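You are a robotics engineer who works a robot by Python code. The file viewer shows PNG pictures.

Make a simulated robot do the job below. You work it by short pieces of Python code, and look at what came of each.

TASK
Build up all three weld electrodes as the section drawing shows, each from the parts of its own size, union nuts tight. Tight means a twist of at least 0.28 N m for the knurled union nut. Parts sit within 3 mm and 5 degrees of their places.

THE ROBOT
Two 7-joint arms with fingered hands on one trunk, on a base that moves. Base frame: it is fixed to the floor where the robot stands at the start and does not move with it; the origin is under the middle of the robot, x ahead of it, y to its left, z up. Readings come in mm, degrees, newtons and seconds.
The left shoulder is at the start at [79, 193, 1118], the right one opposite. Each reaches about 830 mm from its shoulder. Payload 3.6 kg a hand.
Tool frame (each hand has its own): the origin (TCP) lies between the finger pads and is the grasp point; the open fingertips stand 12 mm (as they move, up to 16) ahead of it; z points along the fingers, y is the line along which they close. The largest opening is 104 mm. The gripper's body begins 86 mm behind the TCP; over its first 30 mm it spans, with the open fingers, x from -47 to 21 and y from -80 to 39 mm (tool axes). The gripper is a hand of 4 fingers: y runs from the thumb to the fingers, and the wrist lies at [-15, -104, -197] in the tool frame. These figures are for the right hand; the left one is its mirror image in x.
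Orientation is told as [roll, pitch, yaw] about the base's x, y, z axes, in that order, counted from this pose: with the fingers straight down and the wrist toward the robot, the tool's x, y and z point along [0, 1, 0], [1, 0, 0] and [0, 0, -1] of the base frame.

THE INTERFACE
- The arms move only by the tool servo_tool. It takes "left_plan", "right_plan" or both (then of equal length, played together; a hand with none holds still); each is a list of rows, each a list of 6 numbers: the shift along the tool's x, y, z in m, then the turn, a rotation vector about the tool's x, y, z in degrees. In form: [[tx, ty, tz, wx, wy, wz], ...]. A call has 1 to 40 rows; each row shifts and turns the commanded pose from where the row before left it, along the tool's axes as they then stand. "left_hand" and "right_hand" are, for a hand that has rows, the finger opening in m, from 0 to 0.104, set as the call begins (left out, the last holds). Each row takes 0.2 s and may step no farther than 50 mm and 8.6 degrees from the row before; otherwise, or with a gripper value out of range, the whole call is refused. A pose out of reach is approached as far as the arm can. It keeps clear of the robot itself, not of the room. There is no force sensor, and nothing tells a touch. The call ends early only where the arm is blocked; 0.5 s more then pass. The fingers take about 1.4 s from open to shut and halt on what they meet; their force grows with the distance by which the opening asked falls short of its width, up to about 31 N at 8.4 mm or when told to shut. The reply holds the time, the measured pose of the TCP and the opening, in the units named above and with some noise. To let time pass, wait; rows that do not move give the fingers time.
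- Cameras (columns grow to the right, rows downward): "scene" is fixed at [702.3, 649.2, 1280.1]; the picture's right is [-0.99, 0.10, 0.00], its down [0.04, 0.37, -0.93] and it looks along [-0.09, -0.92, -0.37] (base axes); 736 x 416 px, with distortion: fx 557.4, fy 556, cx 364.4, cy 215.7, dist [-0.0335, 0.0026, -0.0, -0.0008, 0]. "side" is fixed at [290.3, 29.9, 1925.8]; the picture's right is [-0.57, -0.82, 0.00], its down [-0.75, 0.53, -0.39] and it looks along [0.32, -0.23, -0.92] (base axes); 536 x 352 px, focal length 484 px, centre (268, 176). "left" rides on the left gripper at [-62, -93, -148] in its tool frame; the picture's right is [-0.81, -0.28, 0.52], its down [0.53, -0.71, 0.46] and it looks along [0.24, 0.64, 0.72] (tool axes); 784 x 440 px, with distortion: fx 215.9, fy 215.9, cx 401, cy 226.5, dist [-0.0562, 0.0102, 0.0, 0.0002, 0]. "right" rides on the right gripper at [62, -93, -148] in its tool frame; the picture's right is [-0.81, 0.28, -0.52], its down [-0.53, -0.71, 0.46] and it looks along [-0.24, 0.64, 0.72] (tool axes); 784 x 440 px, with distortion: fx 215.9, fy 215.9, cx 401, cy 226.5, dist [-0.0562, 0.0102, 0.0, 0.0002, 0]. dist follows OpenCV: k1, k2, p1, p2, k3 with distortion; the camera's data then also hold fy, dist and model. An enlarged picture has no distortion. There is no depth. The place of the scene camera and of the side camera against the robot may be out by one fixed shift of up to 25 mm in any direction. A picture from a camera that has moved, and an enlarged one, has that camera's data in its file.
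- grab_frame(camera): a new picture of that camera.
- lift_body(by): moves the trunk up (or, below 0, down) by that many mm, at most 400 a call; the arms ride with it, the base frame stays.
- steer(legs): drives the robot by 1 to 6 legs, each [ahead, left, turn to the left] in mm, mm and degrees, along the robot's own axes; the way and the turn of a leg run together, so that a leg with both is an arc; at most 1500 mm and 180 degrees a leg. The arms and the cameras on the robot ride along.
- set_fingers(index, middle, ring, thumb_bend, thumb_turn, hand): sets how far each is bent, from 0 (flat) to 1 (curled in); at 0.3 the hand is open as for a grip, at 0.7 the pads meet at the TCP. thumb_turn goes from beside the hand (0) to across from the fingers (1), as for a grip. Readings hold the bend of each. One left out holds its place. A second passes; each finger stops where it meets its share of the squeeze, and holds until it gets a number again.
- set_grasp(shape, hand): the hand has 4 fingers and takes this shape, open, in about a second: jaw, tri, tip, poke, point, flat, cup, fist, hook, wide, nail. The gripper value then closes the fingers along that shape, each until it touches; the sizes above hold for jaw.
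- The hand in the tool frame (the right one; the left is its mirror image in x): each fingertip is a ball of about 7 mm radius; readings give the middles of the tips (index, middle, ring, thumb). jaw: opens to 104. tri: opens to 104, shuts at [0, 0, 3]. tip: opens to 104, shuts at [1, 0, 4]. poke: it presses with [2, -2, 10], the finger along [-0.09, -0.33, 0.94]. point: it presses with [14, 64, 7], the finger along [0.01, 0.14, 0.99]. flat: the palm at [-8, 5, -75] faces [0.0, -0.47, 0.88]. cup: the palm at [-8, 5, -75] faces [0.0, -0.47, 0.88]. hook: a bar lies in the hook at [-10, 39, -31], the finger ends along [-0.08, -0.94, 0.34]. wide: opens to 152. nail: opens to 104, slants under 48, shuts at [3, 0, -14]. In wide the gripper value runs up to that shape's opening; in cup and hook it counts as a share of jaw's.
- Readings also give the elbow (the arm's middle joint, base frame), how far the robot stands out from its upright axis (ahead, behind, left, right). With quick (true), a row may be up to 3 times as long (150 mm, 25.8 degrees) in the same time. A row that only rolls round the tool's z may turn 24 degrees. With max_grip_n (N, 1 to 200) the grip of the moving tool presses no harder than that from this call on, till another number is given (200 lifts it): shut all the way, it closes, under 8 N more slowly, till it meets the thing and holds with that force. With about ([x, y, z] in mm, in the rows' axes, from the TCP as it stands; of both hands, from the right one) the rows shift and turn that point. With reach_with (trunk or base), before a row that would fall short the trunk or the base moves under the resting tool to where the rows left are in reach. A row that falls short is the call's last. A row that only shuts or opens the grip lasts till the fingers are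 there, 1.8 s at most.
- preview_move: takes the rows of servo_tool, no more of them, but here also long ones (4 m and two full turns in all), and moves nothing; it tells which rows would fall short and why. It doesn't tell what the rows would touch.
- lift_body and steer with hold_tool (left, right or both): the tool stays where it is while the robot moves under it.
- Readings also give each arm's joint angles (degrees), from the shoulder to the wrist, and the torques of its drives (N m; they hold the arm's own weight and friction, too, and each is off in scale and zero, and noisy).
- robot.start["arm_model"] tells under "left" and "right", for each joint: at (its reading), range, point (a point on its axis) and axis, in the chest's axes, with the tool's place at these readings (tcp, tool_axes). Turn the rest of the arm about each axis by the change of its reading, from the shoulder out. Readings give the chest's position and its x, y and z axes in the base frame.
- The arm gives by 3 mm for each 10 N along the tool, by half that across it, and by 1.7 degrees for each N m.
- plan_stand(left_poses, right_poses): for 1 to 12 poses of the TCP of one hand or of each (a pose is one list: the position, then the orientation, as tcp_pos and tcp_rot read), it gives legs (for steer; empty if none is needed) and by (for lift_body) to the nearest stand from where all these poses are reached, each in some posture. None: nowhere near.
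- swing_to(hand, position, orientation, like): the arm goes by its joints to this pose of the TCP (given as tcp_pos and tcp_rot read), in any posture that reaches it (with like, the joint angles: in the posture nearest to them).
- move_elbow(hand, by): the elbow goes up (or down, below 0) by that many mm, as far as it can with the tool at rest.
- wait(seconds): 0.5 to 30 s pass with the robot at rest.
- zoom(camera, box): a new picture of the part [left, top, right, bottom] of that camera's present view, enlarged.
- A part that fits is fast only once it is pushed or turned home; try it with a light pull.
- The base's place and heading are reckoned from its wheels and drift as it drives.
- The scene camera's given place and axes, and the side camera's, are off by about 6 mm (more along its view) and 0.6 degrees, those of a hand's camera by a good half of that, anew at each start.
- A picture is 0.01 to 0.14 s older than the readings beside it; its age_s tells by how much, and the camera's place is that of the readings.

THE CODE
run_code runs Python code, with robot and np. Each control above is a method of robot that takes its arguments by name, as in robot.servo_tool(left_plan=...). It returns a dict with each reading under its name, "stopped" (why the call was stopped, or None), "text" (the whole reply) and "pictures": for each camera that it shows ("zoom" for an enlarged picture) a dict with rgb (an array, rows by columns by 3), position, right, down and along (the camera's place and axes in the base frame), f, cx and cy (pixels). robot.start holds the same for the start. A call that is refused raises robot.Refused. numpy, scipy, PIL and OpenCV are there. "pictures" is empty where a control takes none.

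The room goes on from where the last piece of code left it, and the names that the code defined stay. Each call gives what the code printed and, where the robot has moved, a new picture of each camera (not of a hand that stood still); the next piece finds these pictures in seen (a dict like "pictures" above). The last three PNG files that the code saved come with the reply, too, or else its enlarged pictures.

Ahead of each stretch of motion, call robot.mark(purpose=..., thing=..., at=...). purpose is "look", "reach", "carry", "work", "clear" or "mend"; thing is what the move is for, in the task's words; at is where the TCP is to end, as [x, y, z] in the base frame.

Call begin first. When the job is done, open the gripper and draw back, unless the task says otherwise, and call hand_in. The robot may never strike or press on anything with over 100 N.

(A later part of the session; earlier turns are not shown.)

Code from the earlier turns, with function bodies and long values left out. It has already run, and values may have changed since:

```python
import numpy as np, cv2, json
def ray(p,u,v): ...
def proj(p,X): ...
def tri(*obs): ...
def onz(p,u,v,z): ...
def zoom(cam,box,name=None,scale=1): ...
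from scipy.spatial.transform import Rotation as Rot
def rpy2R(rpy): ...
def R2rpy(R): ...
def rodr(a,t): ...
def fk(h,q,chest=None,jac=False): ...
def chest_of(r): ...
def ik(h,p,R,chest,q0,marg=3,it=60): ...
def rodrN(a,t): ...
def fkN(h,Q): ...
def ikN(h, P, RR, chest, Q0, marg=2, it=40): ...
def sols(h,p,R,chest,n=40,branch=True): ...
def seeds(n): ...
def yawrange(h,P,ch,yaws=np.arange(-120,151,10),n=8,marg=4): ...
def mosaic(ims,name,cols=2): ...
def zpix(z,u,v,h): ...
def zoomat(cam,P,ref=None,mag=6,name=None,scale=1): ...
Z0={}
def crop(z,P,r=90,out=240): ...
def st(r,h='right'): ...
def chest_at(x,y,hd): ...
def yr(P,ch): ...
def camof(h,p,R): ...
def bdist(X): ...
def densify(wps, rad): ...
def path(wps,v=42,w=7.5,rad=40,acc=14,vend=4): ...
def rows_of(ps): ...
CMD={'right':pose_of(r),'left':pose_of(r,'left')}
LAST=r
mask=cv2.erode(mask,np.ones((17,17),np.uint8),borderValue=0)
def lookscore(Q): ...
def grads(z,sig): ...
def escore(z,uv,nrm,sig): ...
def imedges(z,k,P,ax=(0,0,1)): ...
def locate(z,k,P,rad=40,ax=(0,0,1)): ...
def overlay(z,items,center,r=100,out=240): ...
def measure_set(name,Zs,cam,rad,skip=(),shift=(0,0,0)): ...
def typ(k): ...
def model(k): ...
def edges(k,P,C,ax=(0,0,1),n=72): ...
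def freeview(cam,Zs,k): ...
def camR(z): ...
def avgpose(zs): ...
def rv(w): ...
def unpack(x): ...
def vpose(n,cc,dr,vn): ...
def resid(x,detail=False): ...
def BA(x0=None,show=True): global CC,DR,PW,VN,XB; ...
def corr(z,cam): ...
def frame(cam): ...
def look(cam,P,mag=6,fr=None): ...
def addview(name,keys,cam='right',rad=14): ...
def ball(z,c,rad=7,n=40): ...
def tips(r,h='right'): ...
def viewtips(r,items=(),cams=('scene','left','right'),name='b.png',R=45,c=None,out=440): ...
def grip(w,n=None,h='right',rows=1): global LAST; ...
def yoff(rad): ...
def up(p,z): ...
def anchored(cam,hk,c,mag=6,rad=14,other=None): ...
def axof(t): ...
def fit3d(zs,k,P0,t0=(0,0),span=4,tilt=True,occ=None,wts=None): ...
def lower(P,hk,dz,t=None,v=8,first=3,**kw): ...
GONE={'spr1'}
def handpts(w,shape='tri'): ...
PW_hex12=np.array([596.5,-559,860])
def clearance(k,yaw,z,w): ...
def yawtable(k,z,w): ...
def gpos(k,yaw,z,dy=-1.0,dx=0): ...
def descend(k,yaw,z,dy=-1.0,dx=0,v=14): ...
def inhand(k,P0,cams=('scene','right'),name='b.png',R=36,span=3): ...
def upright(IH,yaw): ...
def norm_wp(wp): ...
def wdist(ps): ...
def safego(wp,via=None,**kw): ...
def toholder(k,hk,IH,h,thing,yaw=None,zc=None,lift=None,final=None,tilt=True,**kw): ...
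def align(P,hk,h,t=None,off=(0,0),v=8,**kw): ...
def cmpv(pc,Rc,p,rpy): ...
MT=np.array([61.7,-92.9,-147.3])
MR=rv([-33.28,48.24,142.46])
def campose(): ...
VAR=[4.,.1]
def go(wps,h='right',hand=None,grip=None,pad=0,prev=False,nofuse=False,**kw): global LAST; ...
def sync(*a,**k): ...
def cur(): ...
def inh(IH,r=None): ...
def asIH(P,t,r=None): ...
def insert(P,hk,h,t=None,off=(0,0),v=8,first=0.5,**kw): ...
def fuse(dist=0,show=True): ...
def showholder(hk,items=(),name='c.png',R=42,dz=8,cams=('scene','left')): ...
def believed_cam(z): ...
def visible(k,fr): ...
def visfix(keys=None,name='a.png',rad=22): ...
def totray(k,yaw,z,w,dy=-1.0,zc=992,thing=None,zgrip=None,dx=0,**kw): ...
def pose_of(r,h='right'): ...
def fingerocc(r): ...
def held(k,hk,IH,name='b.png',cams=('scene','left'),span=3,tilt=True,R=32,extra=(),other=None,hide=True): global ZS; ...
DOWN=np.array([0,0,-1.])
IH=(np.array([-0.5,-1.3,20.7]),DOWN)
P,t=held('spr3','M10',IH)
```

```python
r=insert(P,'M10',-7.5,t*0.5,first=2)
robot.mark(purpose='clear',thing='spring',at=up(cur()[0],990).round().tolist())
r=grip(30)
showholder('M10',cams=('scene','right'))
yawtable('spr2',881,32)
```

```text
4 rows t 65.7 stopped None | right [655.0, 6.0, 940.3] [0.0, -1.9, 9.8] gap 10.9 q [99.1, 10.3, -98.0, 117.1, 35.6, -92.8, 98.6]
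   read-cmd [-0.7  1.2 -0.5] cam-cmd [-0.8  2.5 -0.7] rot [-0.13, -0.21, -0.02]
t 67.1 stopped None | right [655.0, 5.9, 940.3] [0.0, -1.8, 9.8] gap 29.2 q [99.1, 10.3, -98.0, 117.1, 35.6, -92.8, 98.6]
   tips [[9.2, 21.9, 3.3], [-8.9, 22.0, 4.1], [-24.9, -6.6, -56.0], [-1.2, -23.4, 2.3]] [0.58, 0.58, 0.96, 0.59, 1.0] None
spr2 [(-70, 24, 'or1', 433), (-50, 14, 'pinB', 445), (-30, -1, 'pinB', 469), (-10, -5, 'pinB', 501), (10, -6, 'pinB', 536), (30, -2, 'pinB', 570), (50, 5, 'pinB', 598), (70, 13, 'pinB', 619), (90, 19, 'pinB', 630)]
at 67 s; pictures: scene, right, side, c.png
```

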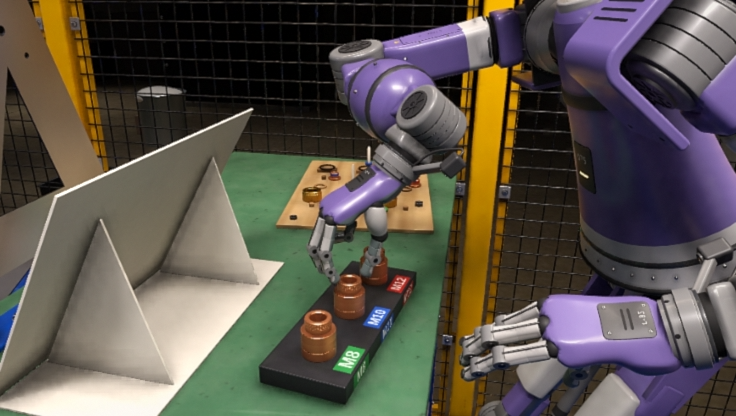

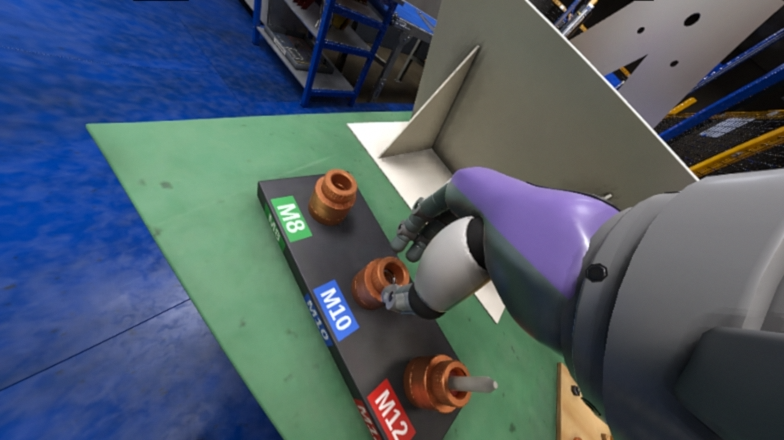

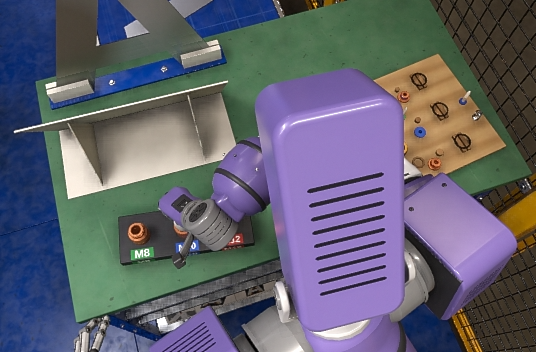

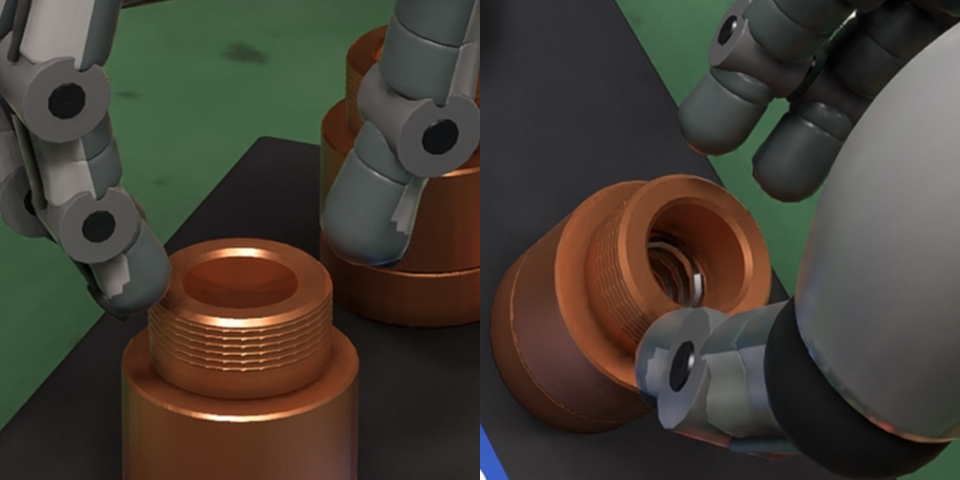

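```python
robot.mark(purpose='reach',thing='blue guide pin',at=[544,-761,899])
LAST=r=robot.set_grasp(shape='tip',hand='right');print(r['right_fingertips'],r['right_bend'])
r=totray('pinB',-25,928,22,dy=0,thing='blue guide pin',zgrip=899,zc=985);print(r['right_fingertips'])
visfix()
def viewtips(r,items=(),cams=('scene','right'),name='b.png',R=40,c=None,out=520):
    ims=[];p,Rt=cur();T=p+np.array(r['right_fingertips'])@Rt.T;c=p-[0,0,10] if c is None else np.array(c,float)
    for cam in cams:
        z=look(cam,c,6) if cam!='right' else believed_cam(zoomat('right',c,frame('right'),3.6));ppm=z['f']/((c-z['position'])@z['along'])
        it=[(ball(z,T[i],6.5),(255,255,0)) for i in ((0,1,3) if r['right_shape'] in('tri','jaw') else (0,3))]+[(imedges(z,*a)[0],(0,255,255)) for a in items]
        ims.append(overlay(z,it,proj(z,c),R*ppm,out))
    mosaic(ims,name,len(cams))
viewtips(r,[('pinB',PW['pinB'])])
```

```text
[[1.2, 57.5, 2.1], [-8.1, -4.3, -42.6], [-24.9, -6.6, -56.0], [0.7, -59.4, 1.8]] [0.32, 0.9, 0.95, 0.33, 0.97]
24 rows t 74.2 stopped None | right [547.6, -760.4, 926.0] [0.2, 0.2, -24.8] gap 24.1 q [99.9, 110.5, -104.0, 84.9, 100.8, -28.5, -5.4]
   read-cmd [ 3.5 -0.1 -2. ] cam-cmd [ 3.2 -0.  -2. ] rot [0.29, 0.09, 0.2]
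[[0.2, 18.2, 3.9], [-9.7, -3.0, -47.0], [-24.8, -6.8, -55.0], [-0.1, -18.7, 2.8]]
   visfix [ 0.4 -0.5  0.3] [('or2', 0.1), ('or3', 0.1), ('capB', 0.4), ('bushB', 0.1), ('pinG', 0.4)]
at 74 s; pictures: scene, right, side, a.png, b.png
```

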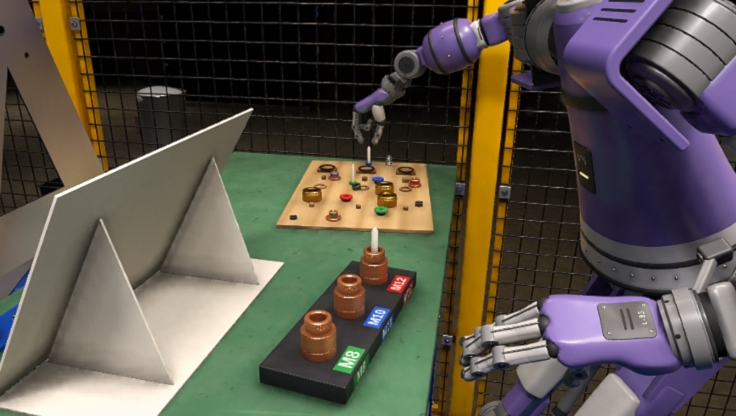

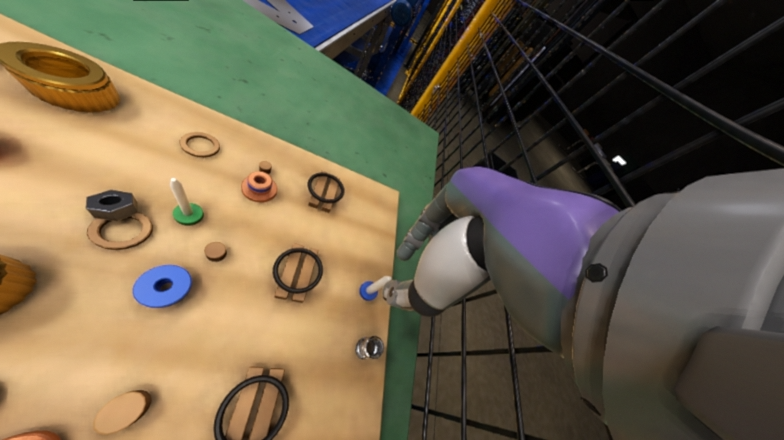

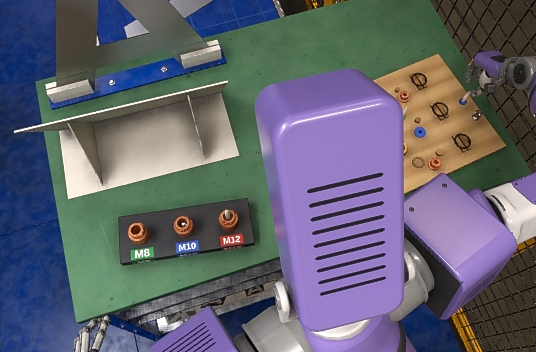

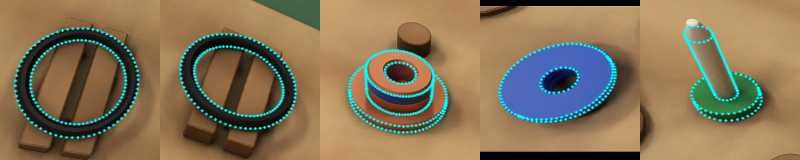

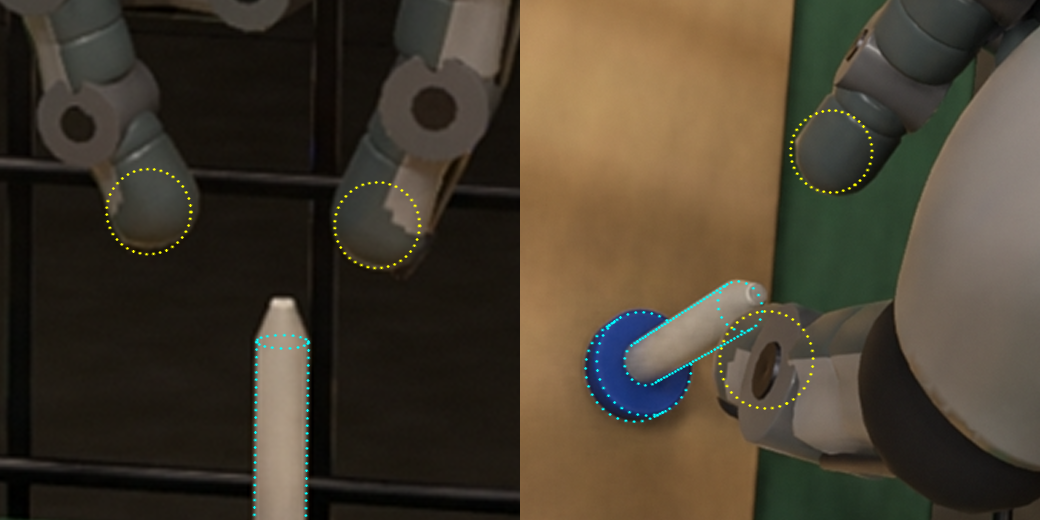

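```python
def inhand(k,P0,cams=('scene','right'),name='b.png',R=36,span=3,tilt=True):
    p,Rt=cur();c=P0+[0,0,model(k)[1]]
    zs=[look(cam,c,6) if cam!='right' else believed_cam(zoomat('right',c,frame('right'),4)) for cam in cams]
    P,t,s=fit3d(zs,k,P0,span=span,occ=fingerocc(LAST),tilt=tilt);ims=[]
    for z in zs:
        ppm=z['f']/((c-z['position'])@z['along']);ims.append(overlay(z,[(imedges(z,k,P,axof(t))[0],(0,255,255))],proj(z,c),R*ppm,440))
    mosaic(ims,name,len(ims));print(k,'moved',(P-P0).round(1),'tilt',t.round(1),'score %.3f'%s,'in tool',(Rt.T@(P-p)).round(1));return Rt.T@(P-p),Rt.T@axof(t)
r=descend('pinB',-25,899,dy=-0.5,dx=0.2)
visfix(name=None);e=cur()[1].T@(PW['pinB']-cur()[0]);print('pin in tool',e)
if abs(e[0])<1.3 and abs(e[1])<2:
    r=grip(0,8);IH=inhand('pinB',PW['pinB'])
```

```text
4 rows t 75.4 stopped None | right [545.1, -758.6, 898.5] [-0.2, -0.1, -24.9] gap 24.1 q [99.6, 108.6, -109.1, 83.8, 102.1, -22.9, -6.0]
   read-cmd [ 0.6  2.1 -0.5] cam-cmd [ 1.   1.9 -0. ] rot [-0.24, 0.03, 0.13]
   visfix [0.8 0.1 0.1] [('or2', 0.1), ('or3', 0.1), ('capB', 0.5), ('bushB', 0.3), ('pinG', 0.4)]
pin in tool [-0.8 -1.1 38.9]
t 77.1 stopped None | right [545.0, -758.8, 898.8] [-0.3, -0.1, -24.9] gap 7.4 q [99.6, 108.7, -109.0, 83.8, 102.1, -22.9, -5.9]
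   tips [[2.3, 8.8, 4.5], [-9.3, -3.2, -50.5], [-24.7, -6.9, -59.9], [-0.6, -9.2, 2.5]] [0.69, 0.96, 0.98, 0.68, 1.0] None
pinB moved [-0.1  1.3  1.2] tilt [ 3.  -2.7] score 0.161 in tool [ 0.4 -1.8 37.6]
at 77 s; pictures: scene, right, side, b.png
```

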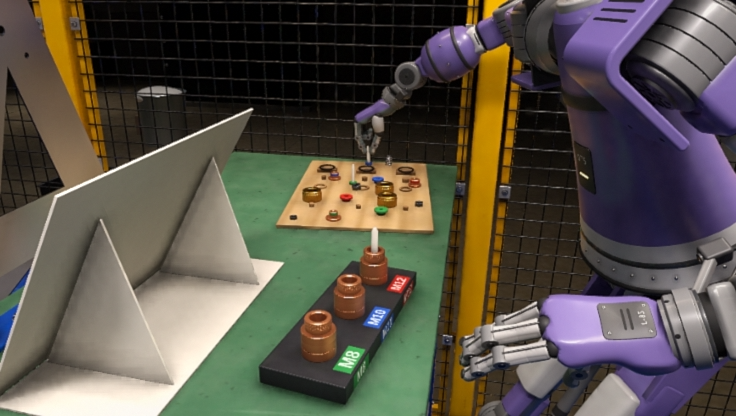

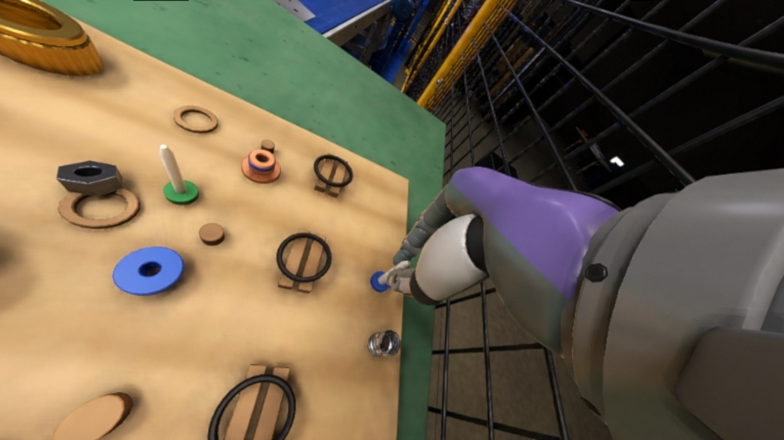

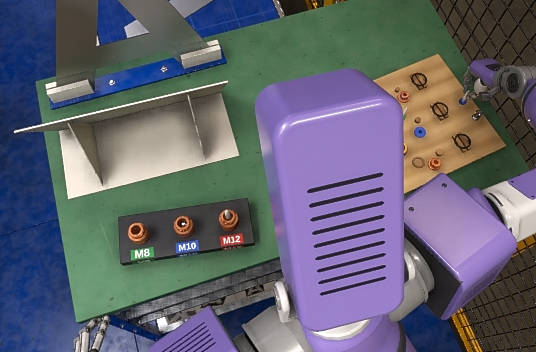

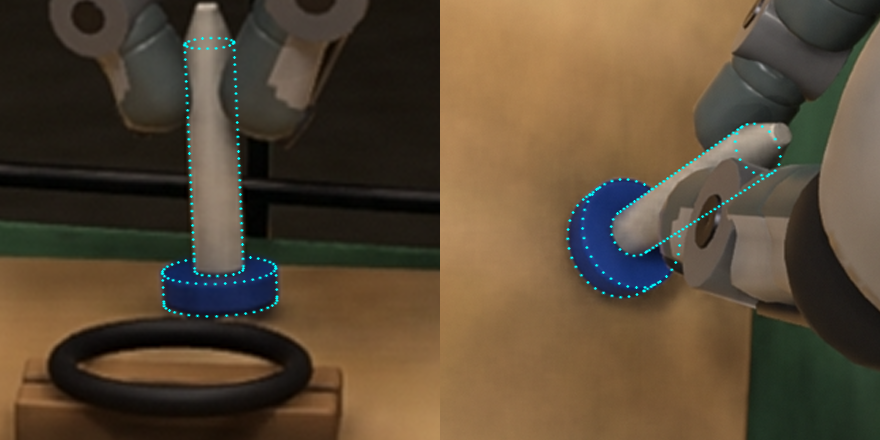

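```python
r=toholder('pinB','M10',IH,5,'blue guide pin',final=-13,zc=1003)
P,t=held('pinB','M10',IH,R=42,span=4)
```

```text
24 rows t 82.4 stopped None | right [653.5, 7.3, 969.1] [-1.2, -4.1, 10.2] gap 4.7 q [100.2, 9.7, -94.4, 119.8, 36.2, -98.1, 96.9]
   read-cmd [-1.   1.6 -2.6] cam-cmd [-1.   1.  -2.8] rot [0.11, -0.23, 0.15]
pinB rel holder [-1.34, -0.67, 2.42] tilt [-0.  0.] score 0.178 in tool [-1.4 -2.7 37.7] [([0.7, -0.6], 0.14), ([-2.4, -6.1], 0.16)]
at 82 s; pictures: scene, right, side, b.png
```

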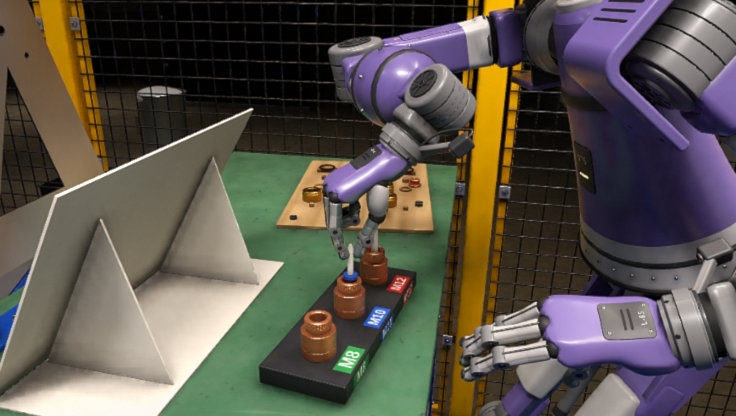

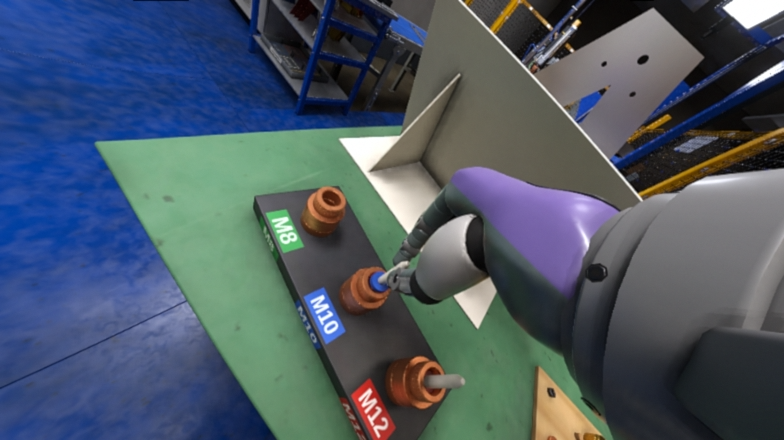

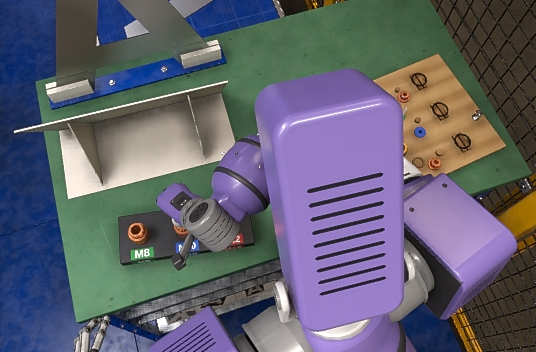

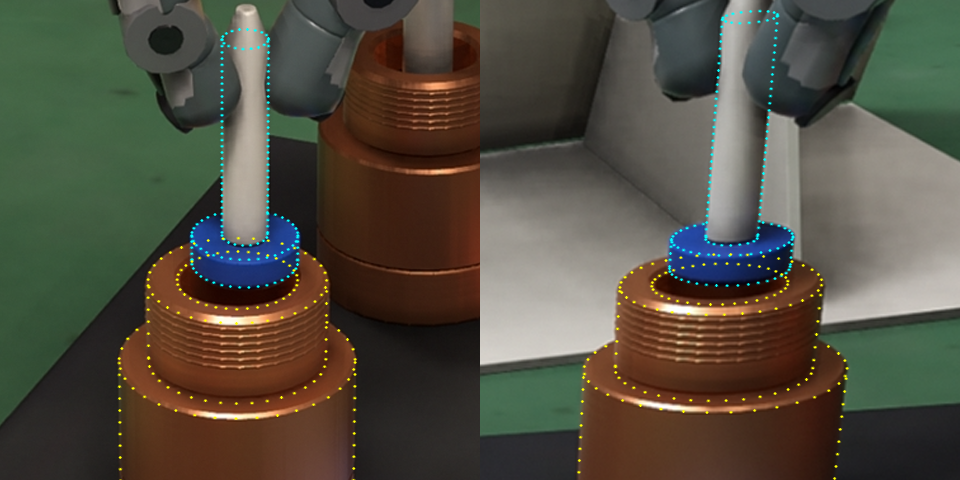

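```python
r=insert(P,'M10',-12.5)
showholder('M10',[('pinB',-12.5)])
```

```text
4 rows t 83.6 stopped None | right [656.7, 5.6, 954.9] [-1.2, -4.1, 10.2] gap 4.7 q [98.7, 9.8, -95.9, 118.8, 34.1, -96.8, 97.1]
   read-cmd [ 1.8 -2.   0.7] cam-cmd [ 0.1 -2.6  1.2] rot [0.08, -0.02, -0.03]
at 84 s; pictures: scene, right, side, c.png
```

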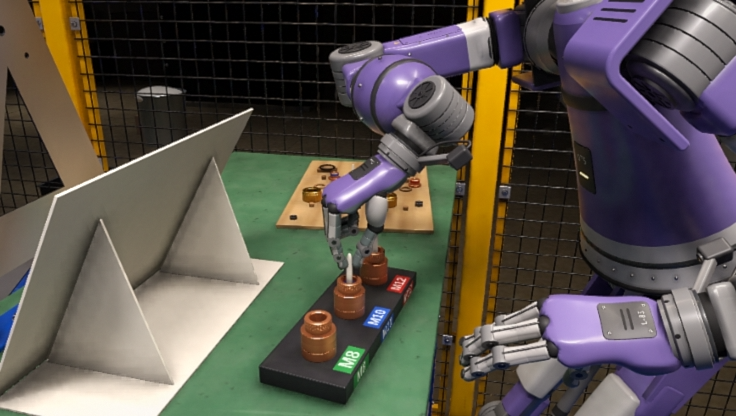

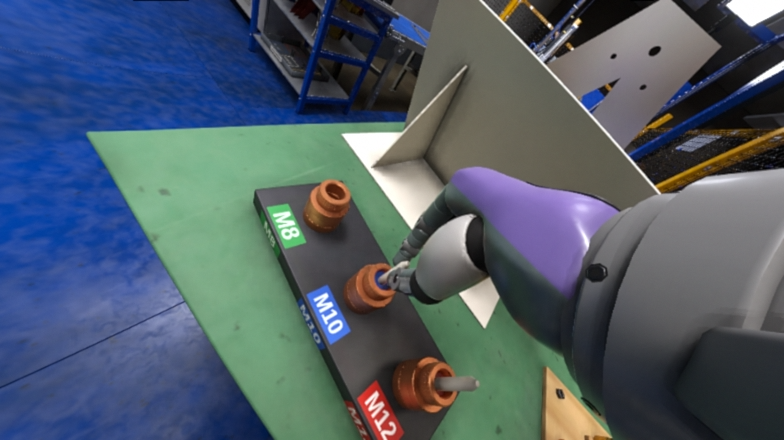

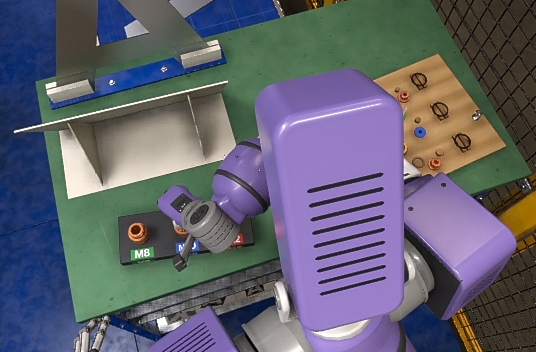

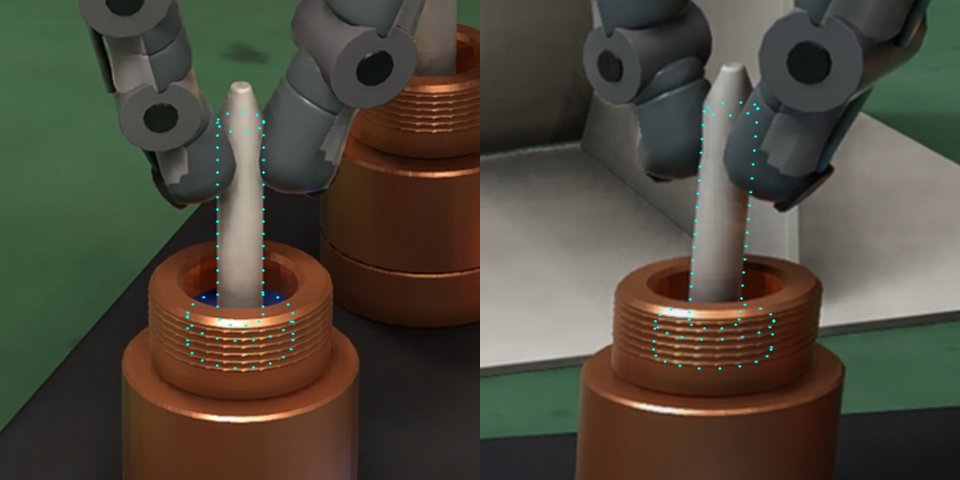

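```python
robot.mark(purpose='clear',thing='blue guide pin',at=up(cur()[0],992).round().tolist())
r=grip(30)
showholder('M10',[('pinB',-14)])
r=totray('spr2',-15,903,32,dy=0,thing='spring',zgrip=882)
visfix()
r=descend('spr2',-15,882,dy=0,dx=0.5)
visfix(name=None);e=cur()[1].T@(PW['spr2']-cur()[0]);print('in tool',e)
if abs(e[0]-.5)<1.6 and abs(e[1])<2.5:
    r=grip(0,8);IH=inhand('spr2',PW['spr2'])
```

```text
t 85.3 stopped None | right [656.7, 5.5, 955.0] [-1.2, -4.1, 10.2] gap 29.7 q [98.7, 9.8, -95.8, 118.9, 34.1, -96.8, 97.1]
   tips [[-0.5, 22.4, 4.2], [-8.0, -4.2, -48.9], [-24.6, -6.2, -54.8], [-0.5, -23.2, 3.1]] [0.58, 0.94, 0.95, 0.58, 1.0] None
24 rows t 90.5 stopped None | right [491.1, -753.2, 907.3] [-0.3, -0.1, -15.0] gap 31.5 q [107.0, 117.6, -112.2, 84.9, 118.2, -30.0, -35.9]
   read-cmd [-0.7  1.6  4.3] cam-cmd [-1.  -0.7  4.2] rot [-0.29, -0.02, -0.06]
   visfix [-0.  -1.1  0.5] [('or1', 0.2), ('or2', 0.2), ('bushB', 0.3), ('or3', 0.5), ('capR', 0.6)]
4 rows t 91.6 stopped None | right [490.7, -755.4, 881.3] [0.1, -0.1, -15.0] gap 31.5 q [111.4, 115.9, -118.8, 82.0, 121.2, -28.2, -39.8]
   read-cmd [-0.9 -0.1 -0.7] cam-cmd [-1.5 -0.6  0.4] rot [0.1, -0.05, -0.08]
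   visfix [-0.4 -0.2  0.5] [('or1', 0.1), ('or2', 0.2), ('bushB', 0.1), ('or3', 0.4), ('capR', 0.8)]
in tool [ 0.9  0.7 22.2]
t 93.1 stopped None | right [490.4, -755.3, 881.3] [0.1, 0.0, -15.0] gap 12.2 q [111.3, 115.9, -118.8, 82.0, 121.1, -28.2, -39.7]
   tips [[0.9, 13.1, 4.2], [-8.6, -3.2, -51.5], [-25.1, -6.3, -60.6], [0.3, -15.3, 3.0]] [0.65, 0.96, 0.98, 0.64, 1.0] None
spr2 moved [-2.5 -0.1  0.5] tilt [1.8 6.1] score 0.088 in tool [ 0.2 -1.7 21.8]
at 93 s; pictures: scene, right, side, c.png, a.png, b.png
```

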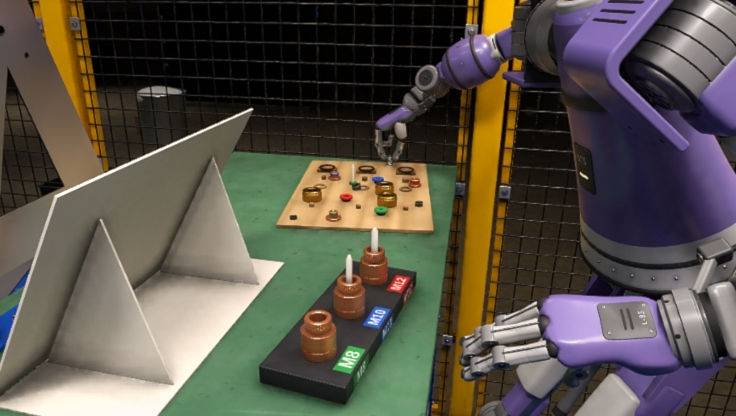

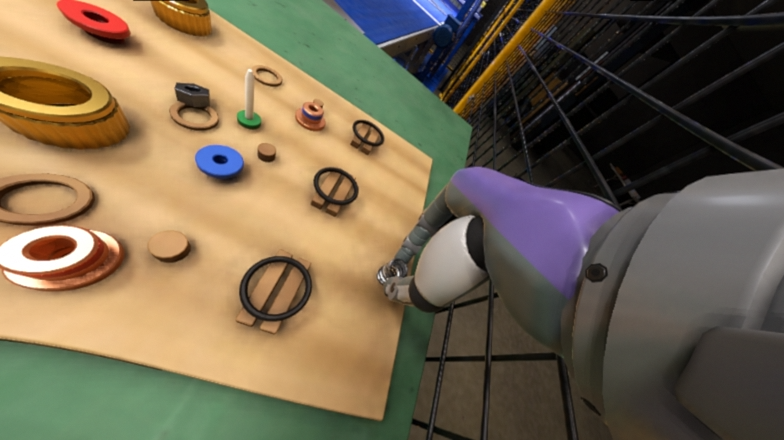

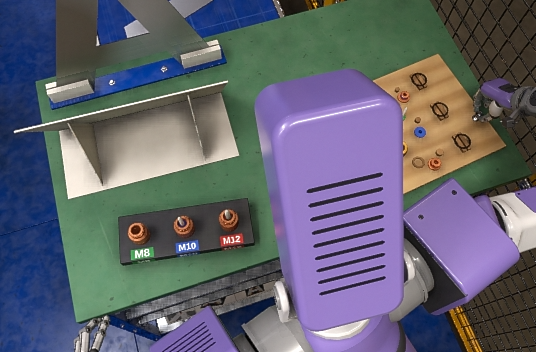

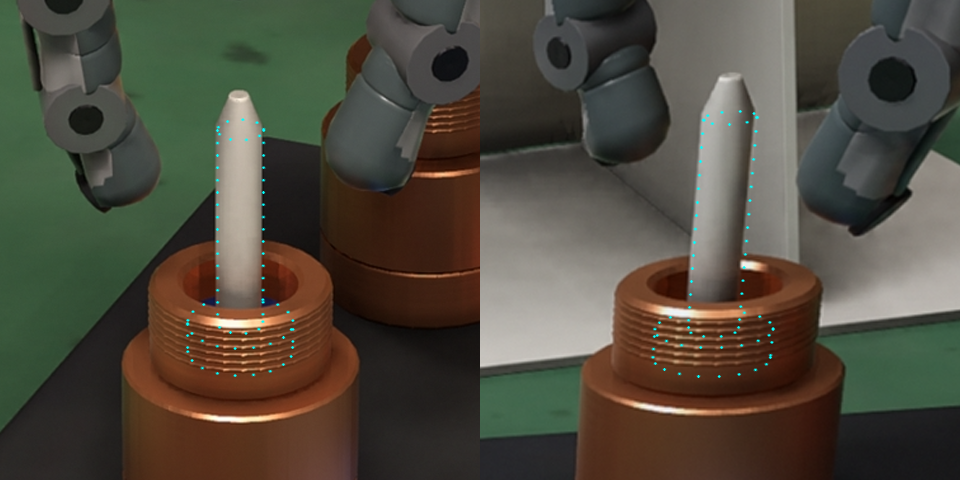

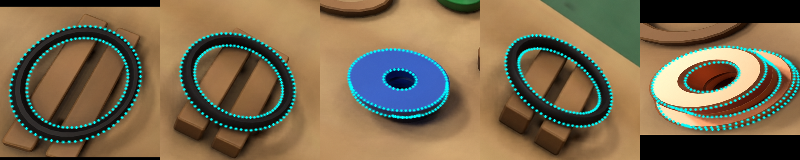

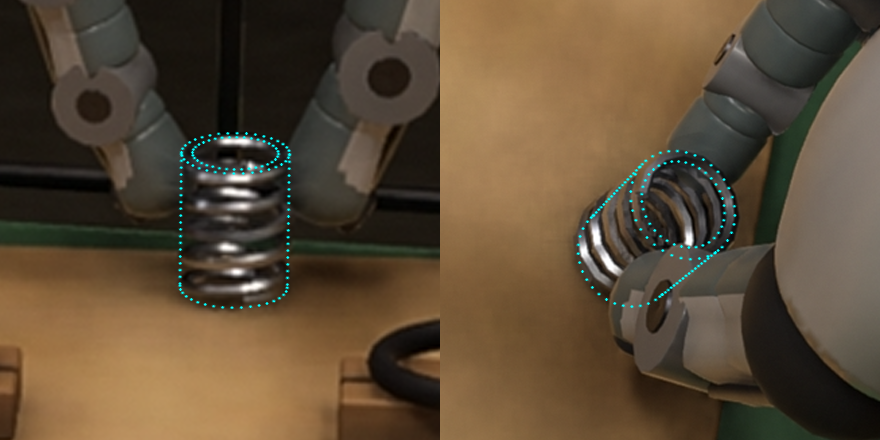

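```python
IH=(np.array([0.5,-1.5,21.5]),DOWN)
r=toholder('spr2','M8',IH,6,'spring',final=-8,zc=1000)
P,t=held('spr2','M8',IH,span=4)
```

```text
27 rows t 99.0 stopped None | right [702.8, 95.6, 956.7] [0.3, 0.0, 19.9] gap 12.4 q [97.0, -1.6, -89.7, 94.0, 39.2, -82.7, 77.6]
   read-cmd [2.  0.4 0.2] cam-cmd [1.2 1.2 0. ] rot [0.24, 0.02, -0.21]
spr2 rel holder [-0.35, 3.7, 5.98] tilt [3.3 1.6] score 0.092 in tool [ 3.8 -2.3 21.6] [([1.0, -0.2], 0.14), ([-3.4, -5.1], 0.18)]
at 99 s; pictures: scene, right, side, b.png
```

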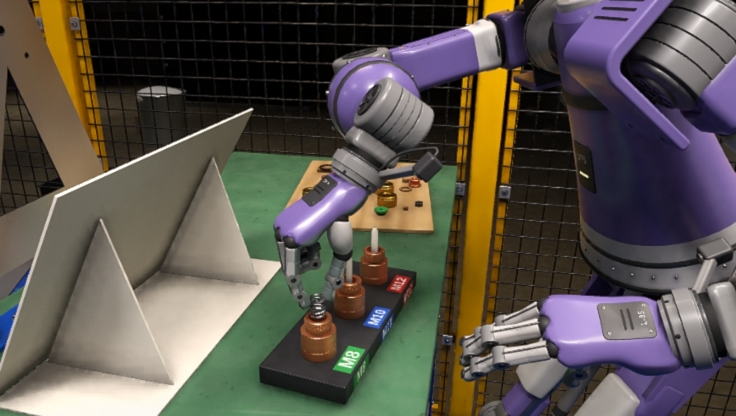

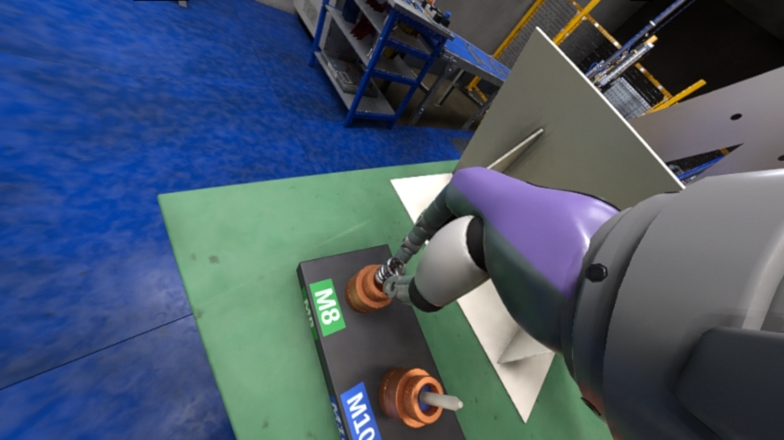

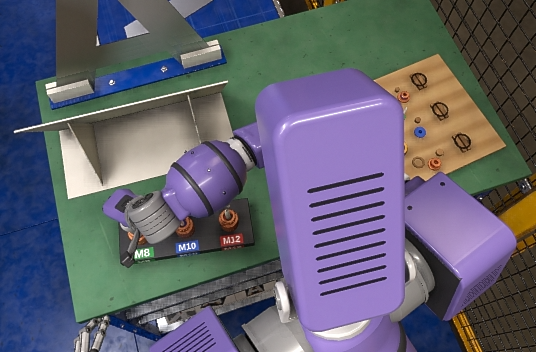

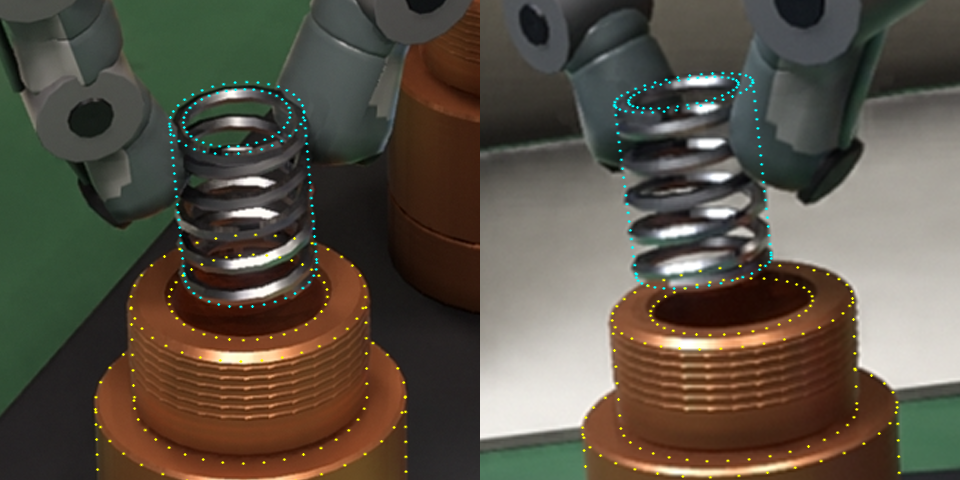

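```python
IH=asIH(P,t)
r=insert(P,'M8',-8,t*0.7,first=2.5)
showholder('M8',[('spr2',-8)])
```

```text
4 rows t 100.1 stopped None | right [700.1, 92.3, 941.7] [0.2, -2.5, 19.7] gap 13.4 q [95.3, -0.3, -91.7, 96.2, 34.5, -81.8, 79.9]
   read-cmd [-1.7  0.4 -1. ] cam-cmd [-0.8  0.6 -0.4] rot [-0.27, 0.02, -0.11]
at 100 s; pictures: scene, right, side, c.png
```

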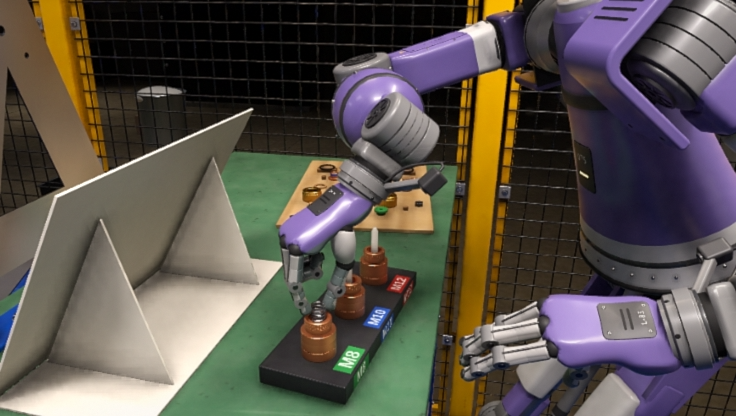

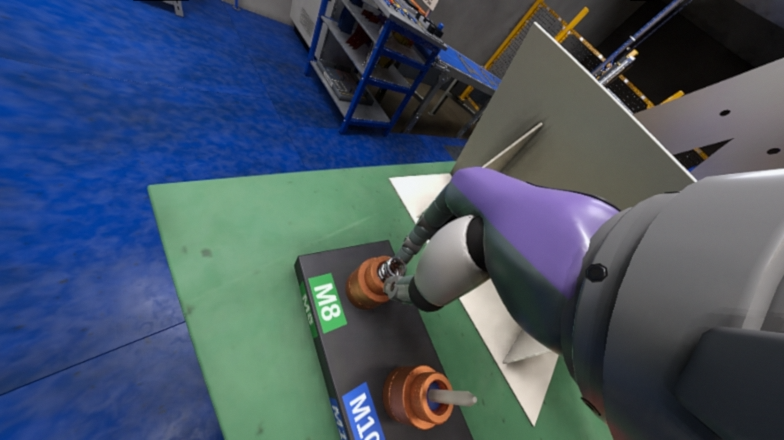

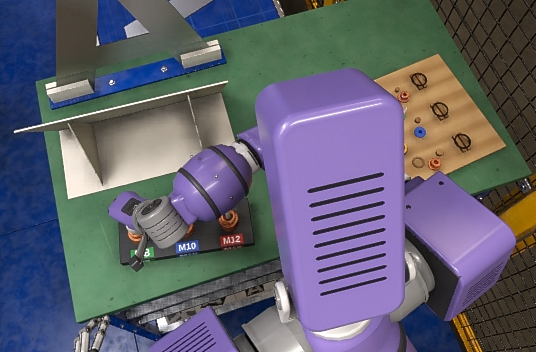

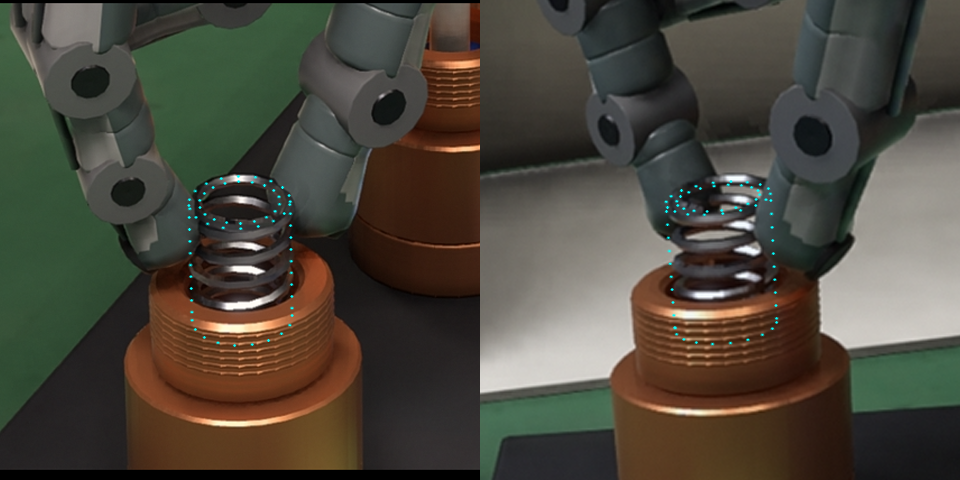

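```python
robot.mark(purpose='clear',thing='spring',at=up(cur()[0],992).round().tolist())
r=grip(28)
showholder('M8',cams=('scene','right'))
r=totray('pinG',0,928,20,dy=0,thing='green guide pin',zgrip=899,zc=995)
visfix()
r=descend('pinG',0,899,dy=-0.5,dx=0.3)
visfix(name=None);e=cur()[1].T@(PW['pinG']-cur()[0]);print('in tool',e,r['right_fingertips'])
viewtips(r,[('pinG',PW['pinG'])])
```

```text
t 101.6 stopped None | right [700.2, 92.1, 941.7] [0.3, -2.6, 19.8] gap 27.7 q [95.3, -0.3, -91.7, 96.2, 34.5, -81.8, 79.9]
   tips [[0.0, 20.9, 3.7], [-8.9, -4.8, -49.1], [-24.7, -6.5, -55.7], [0.4, -22.8, 3.1]] [0.58, 0.94, 0.95, 0.59, 1.0] None
22 rows t 106.4 stopped None | right [601.5, -598.5, 927.6] [-0.1, 0.3, 0.2] gap 16.3 q [85.9, 109.0, -91.9, 109.1, 89.0, -25.1, 0.4]
   read-cmd [ 1.9  1.1 -0.4] cam-cmd [ 2.7 -1.1  0.8] rot [-0.12, 0.2, 0.13]
   visfix [-0.6 -0.8 -1.4] [('bushB', 0.1), ('or2', 0.3), ('nutC', 0.3), ('bushR', 0.1), ('nutA', 0.5)]
4 rows t 107.7 stopped None | right [599.4, -599.9, 899.8] [-0.2, 0.3, 0.2] gap 16.3 q [84.0, 106.5, -95.1, 107.2, 86.2, -20.1, 2.3]
   read-cmd [-0.7  0.   0.8] cam-cmd [-0.4 -0.3  1.1] rot [-0.19, 0.28, 0.15]
   visfix [ 0.2 -0.2  0.4] [('or2', 0.4), ('nutC', 0.5), ('bushR', 0.1), ('nutA', 0.5), ('nutB', 0.6)]
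in tool [ 0.6 -0.4 39.5] [[0.0, 16.4, 3.8], [-8.1, -3.4, -46.5], [-26.0, -6.5, -53.8], [0.0, -17.3, 3.0]]
at 108 s; pictures: scene, right, side, c.png, a.png, b.png
```

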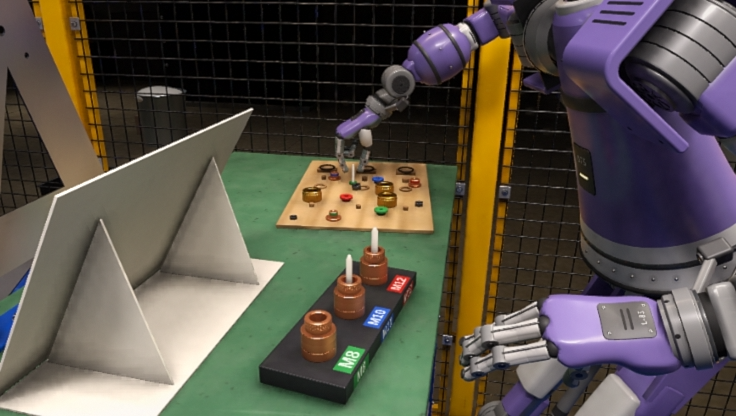

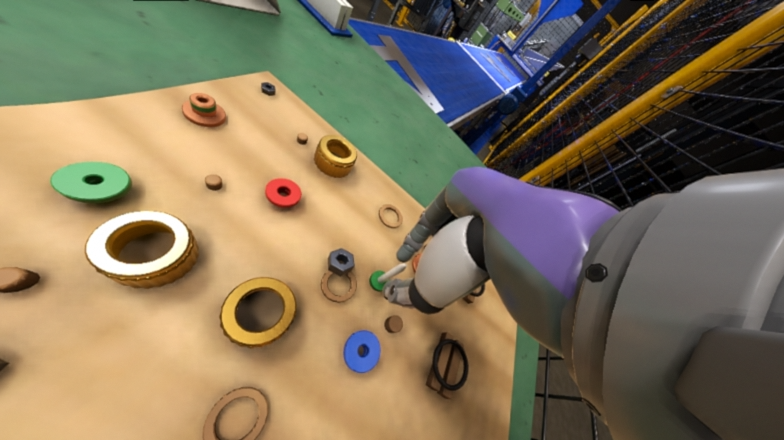

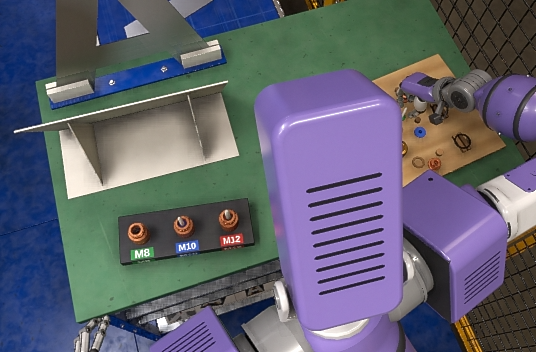

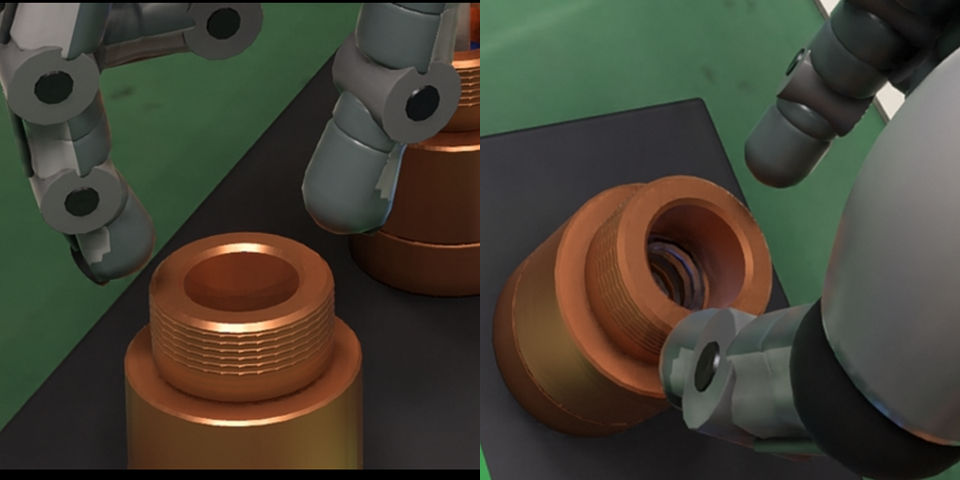

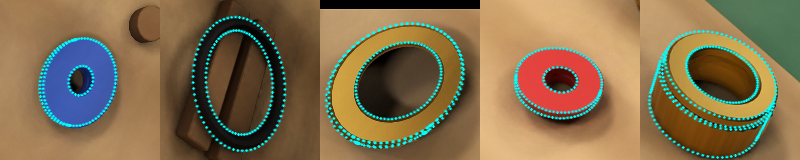

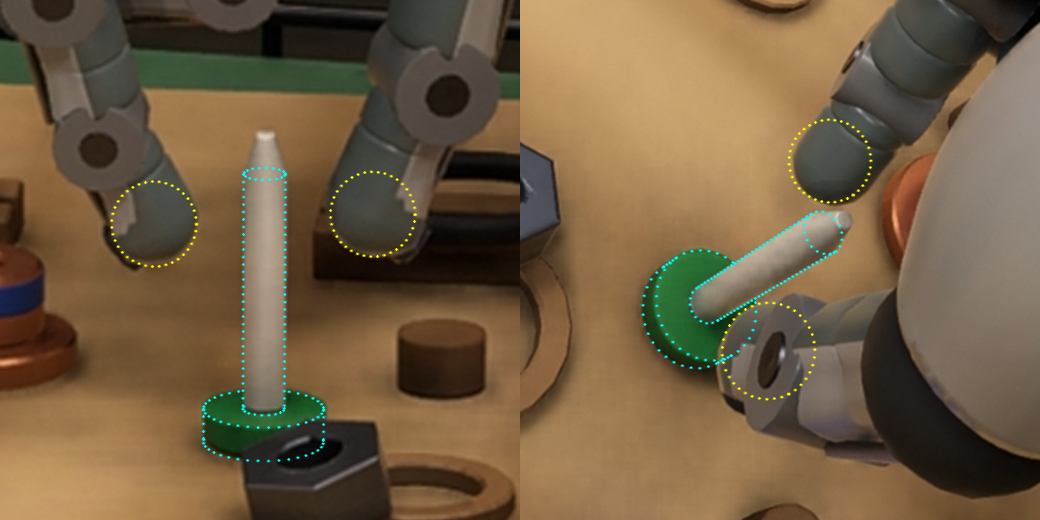

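```python
ZH12=[believed_cam(zoomat('right',PW_hex12+[0,0,6],frame('right'))),look('scene',PW_hex12+[0,0,6]),corr(Z0['side','hex12'],'side')]
def closeon(k,dx=0,dy=-1,n=8,dz=0,pad=6,P=None):
    p,R=cur();e=R.T@((PW[k] if P is None else P)-p);d=np.array([e[0]-dx,e[1]-dy,dz]);print('shift',d.round(1))
    if np.linalg.norm(d)<0.6: return grip(0,n)
    r=go([(p+R@d,R)],hand=0,grip=n,pad=pad,nofuse=True);print('   tips',r['right_fingertips']);return r
r=closeon('pinG',dx=-0.3,dy=-0.3,n=6)
IH=inhand('pinG',PW['pinG'])
```

```text
shift [ 0.9 -0.1  0. ]
7 rows t 109.9 stopped None | right [599.5, -599.9, 899.9] [-0.2, 0.3, 0.2] gap 0.1 q [84.0, 106.5, -95.1, 107.2, 86.2, -20.1, 2.3]
   tips [[0.8, 5.9, 4.9], [-7.7, -3.0, -58.4], [-24.5, -5.1, -64.3], [-0.1, -10.1, 3.3]]
pinG moved [-3.8  1.7  1.5] tilt [3.9 0.4] score 0.151 in tool [ 1.4 -4.1 38. ]
at 110 s; pictures: scene, right, side, b.png
```

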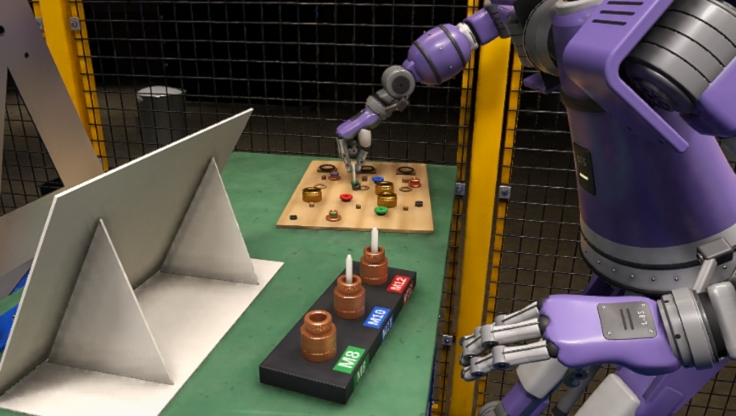

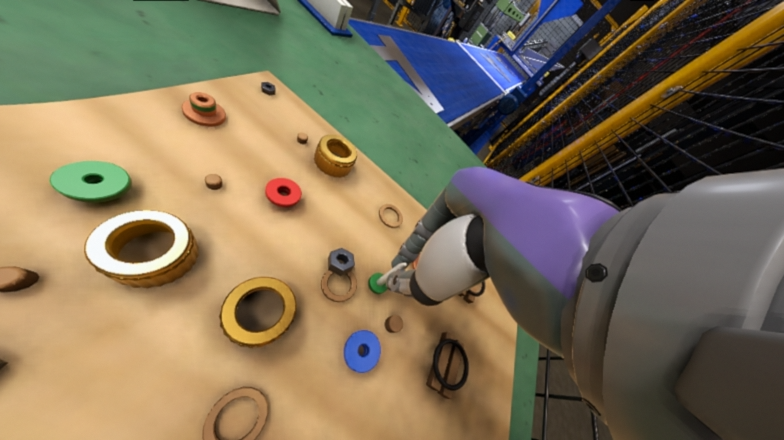

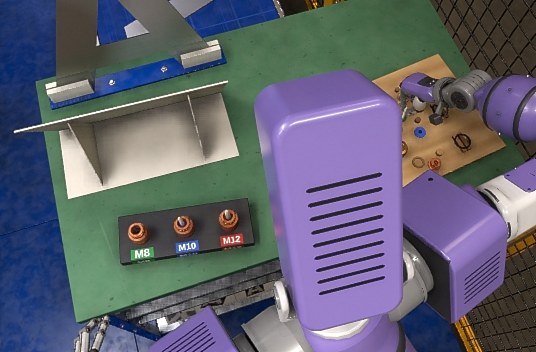

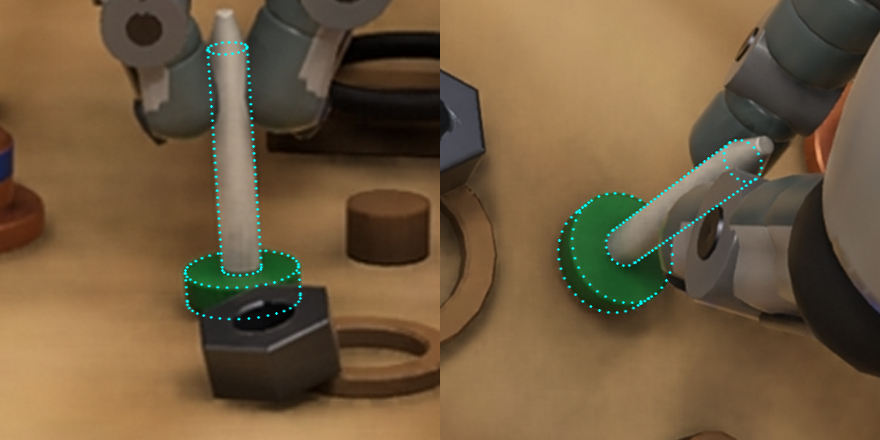

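```python
fr=frame('right');c=cur()[0]-[0,0,12]
za=zoomat('right',c,fr,6);r=robot.wait(seconds=1.5);LAST=r;zb=zoomat('right',c,fr,6)
print(r['right_fingertips'],r['right_joint angles'])
IH=inhand('pinG',PW['pinG']+[-3,1,1])
mosaic([za['rgb'],zb['rgb']],'a.png',2)
```

```text
[[0.8, 5.9, 4.9], [-8.0, -2.3, -58.3], [-24.5, -4.6, -66.6], [-0.1, -10.1, 3.3]] [84.0, 106.5, -95.1, 107.2, 86.2, -20.1, 2.3]
pinG moved [-0.8  0.7  0.5] tilt [3.8 0.4] score 0.151 in tool [ 1.4 -4.1 38. ]
at 111 s; pictures: scene, side, b.png, a.png
```

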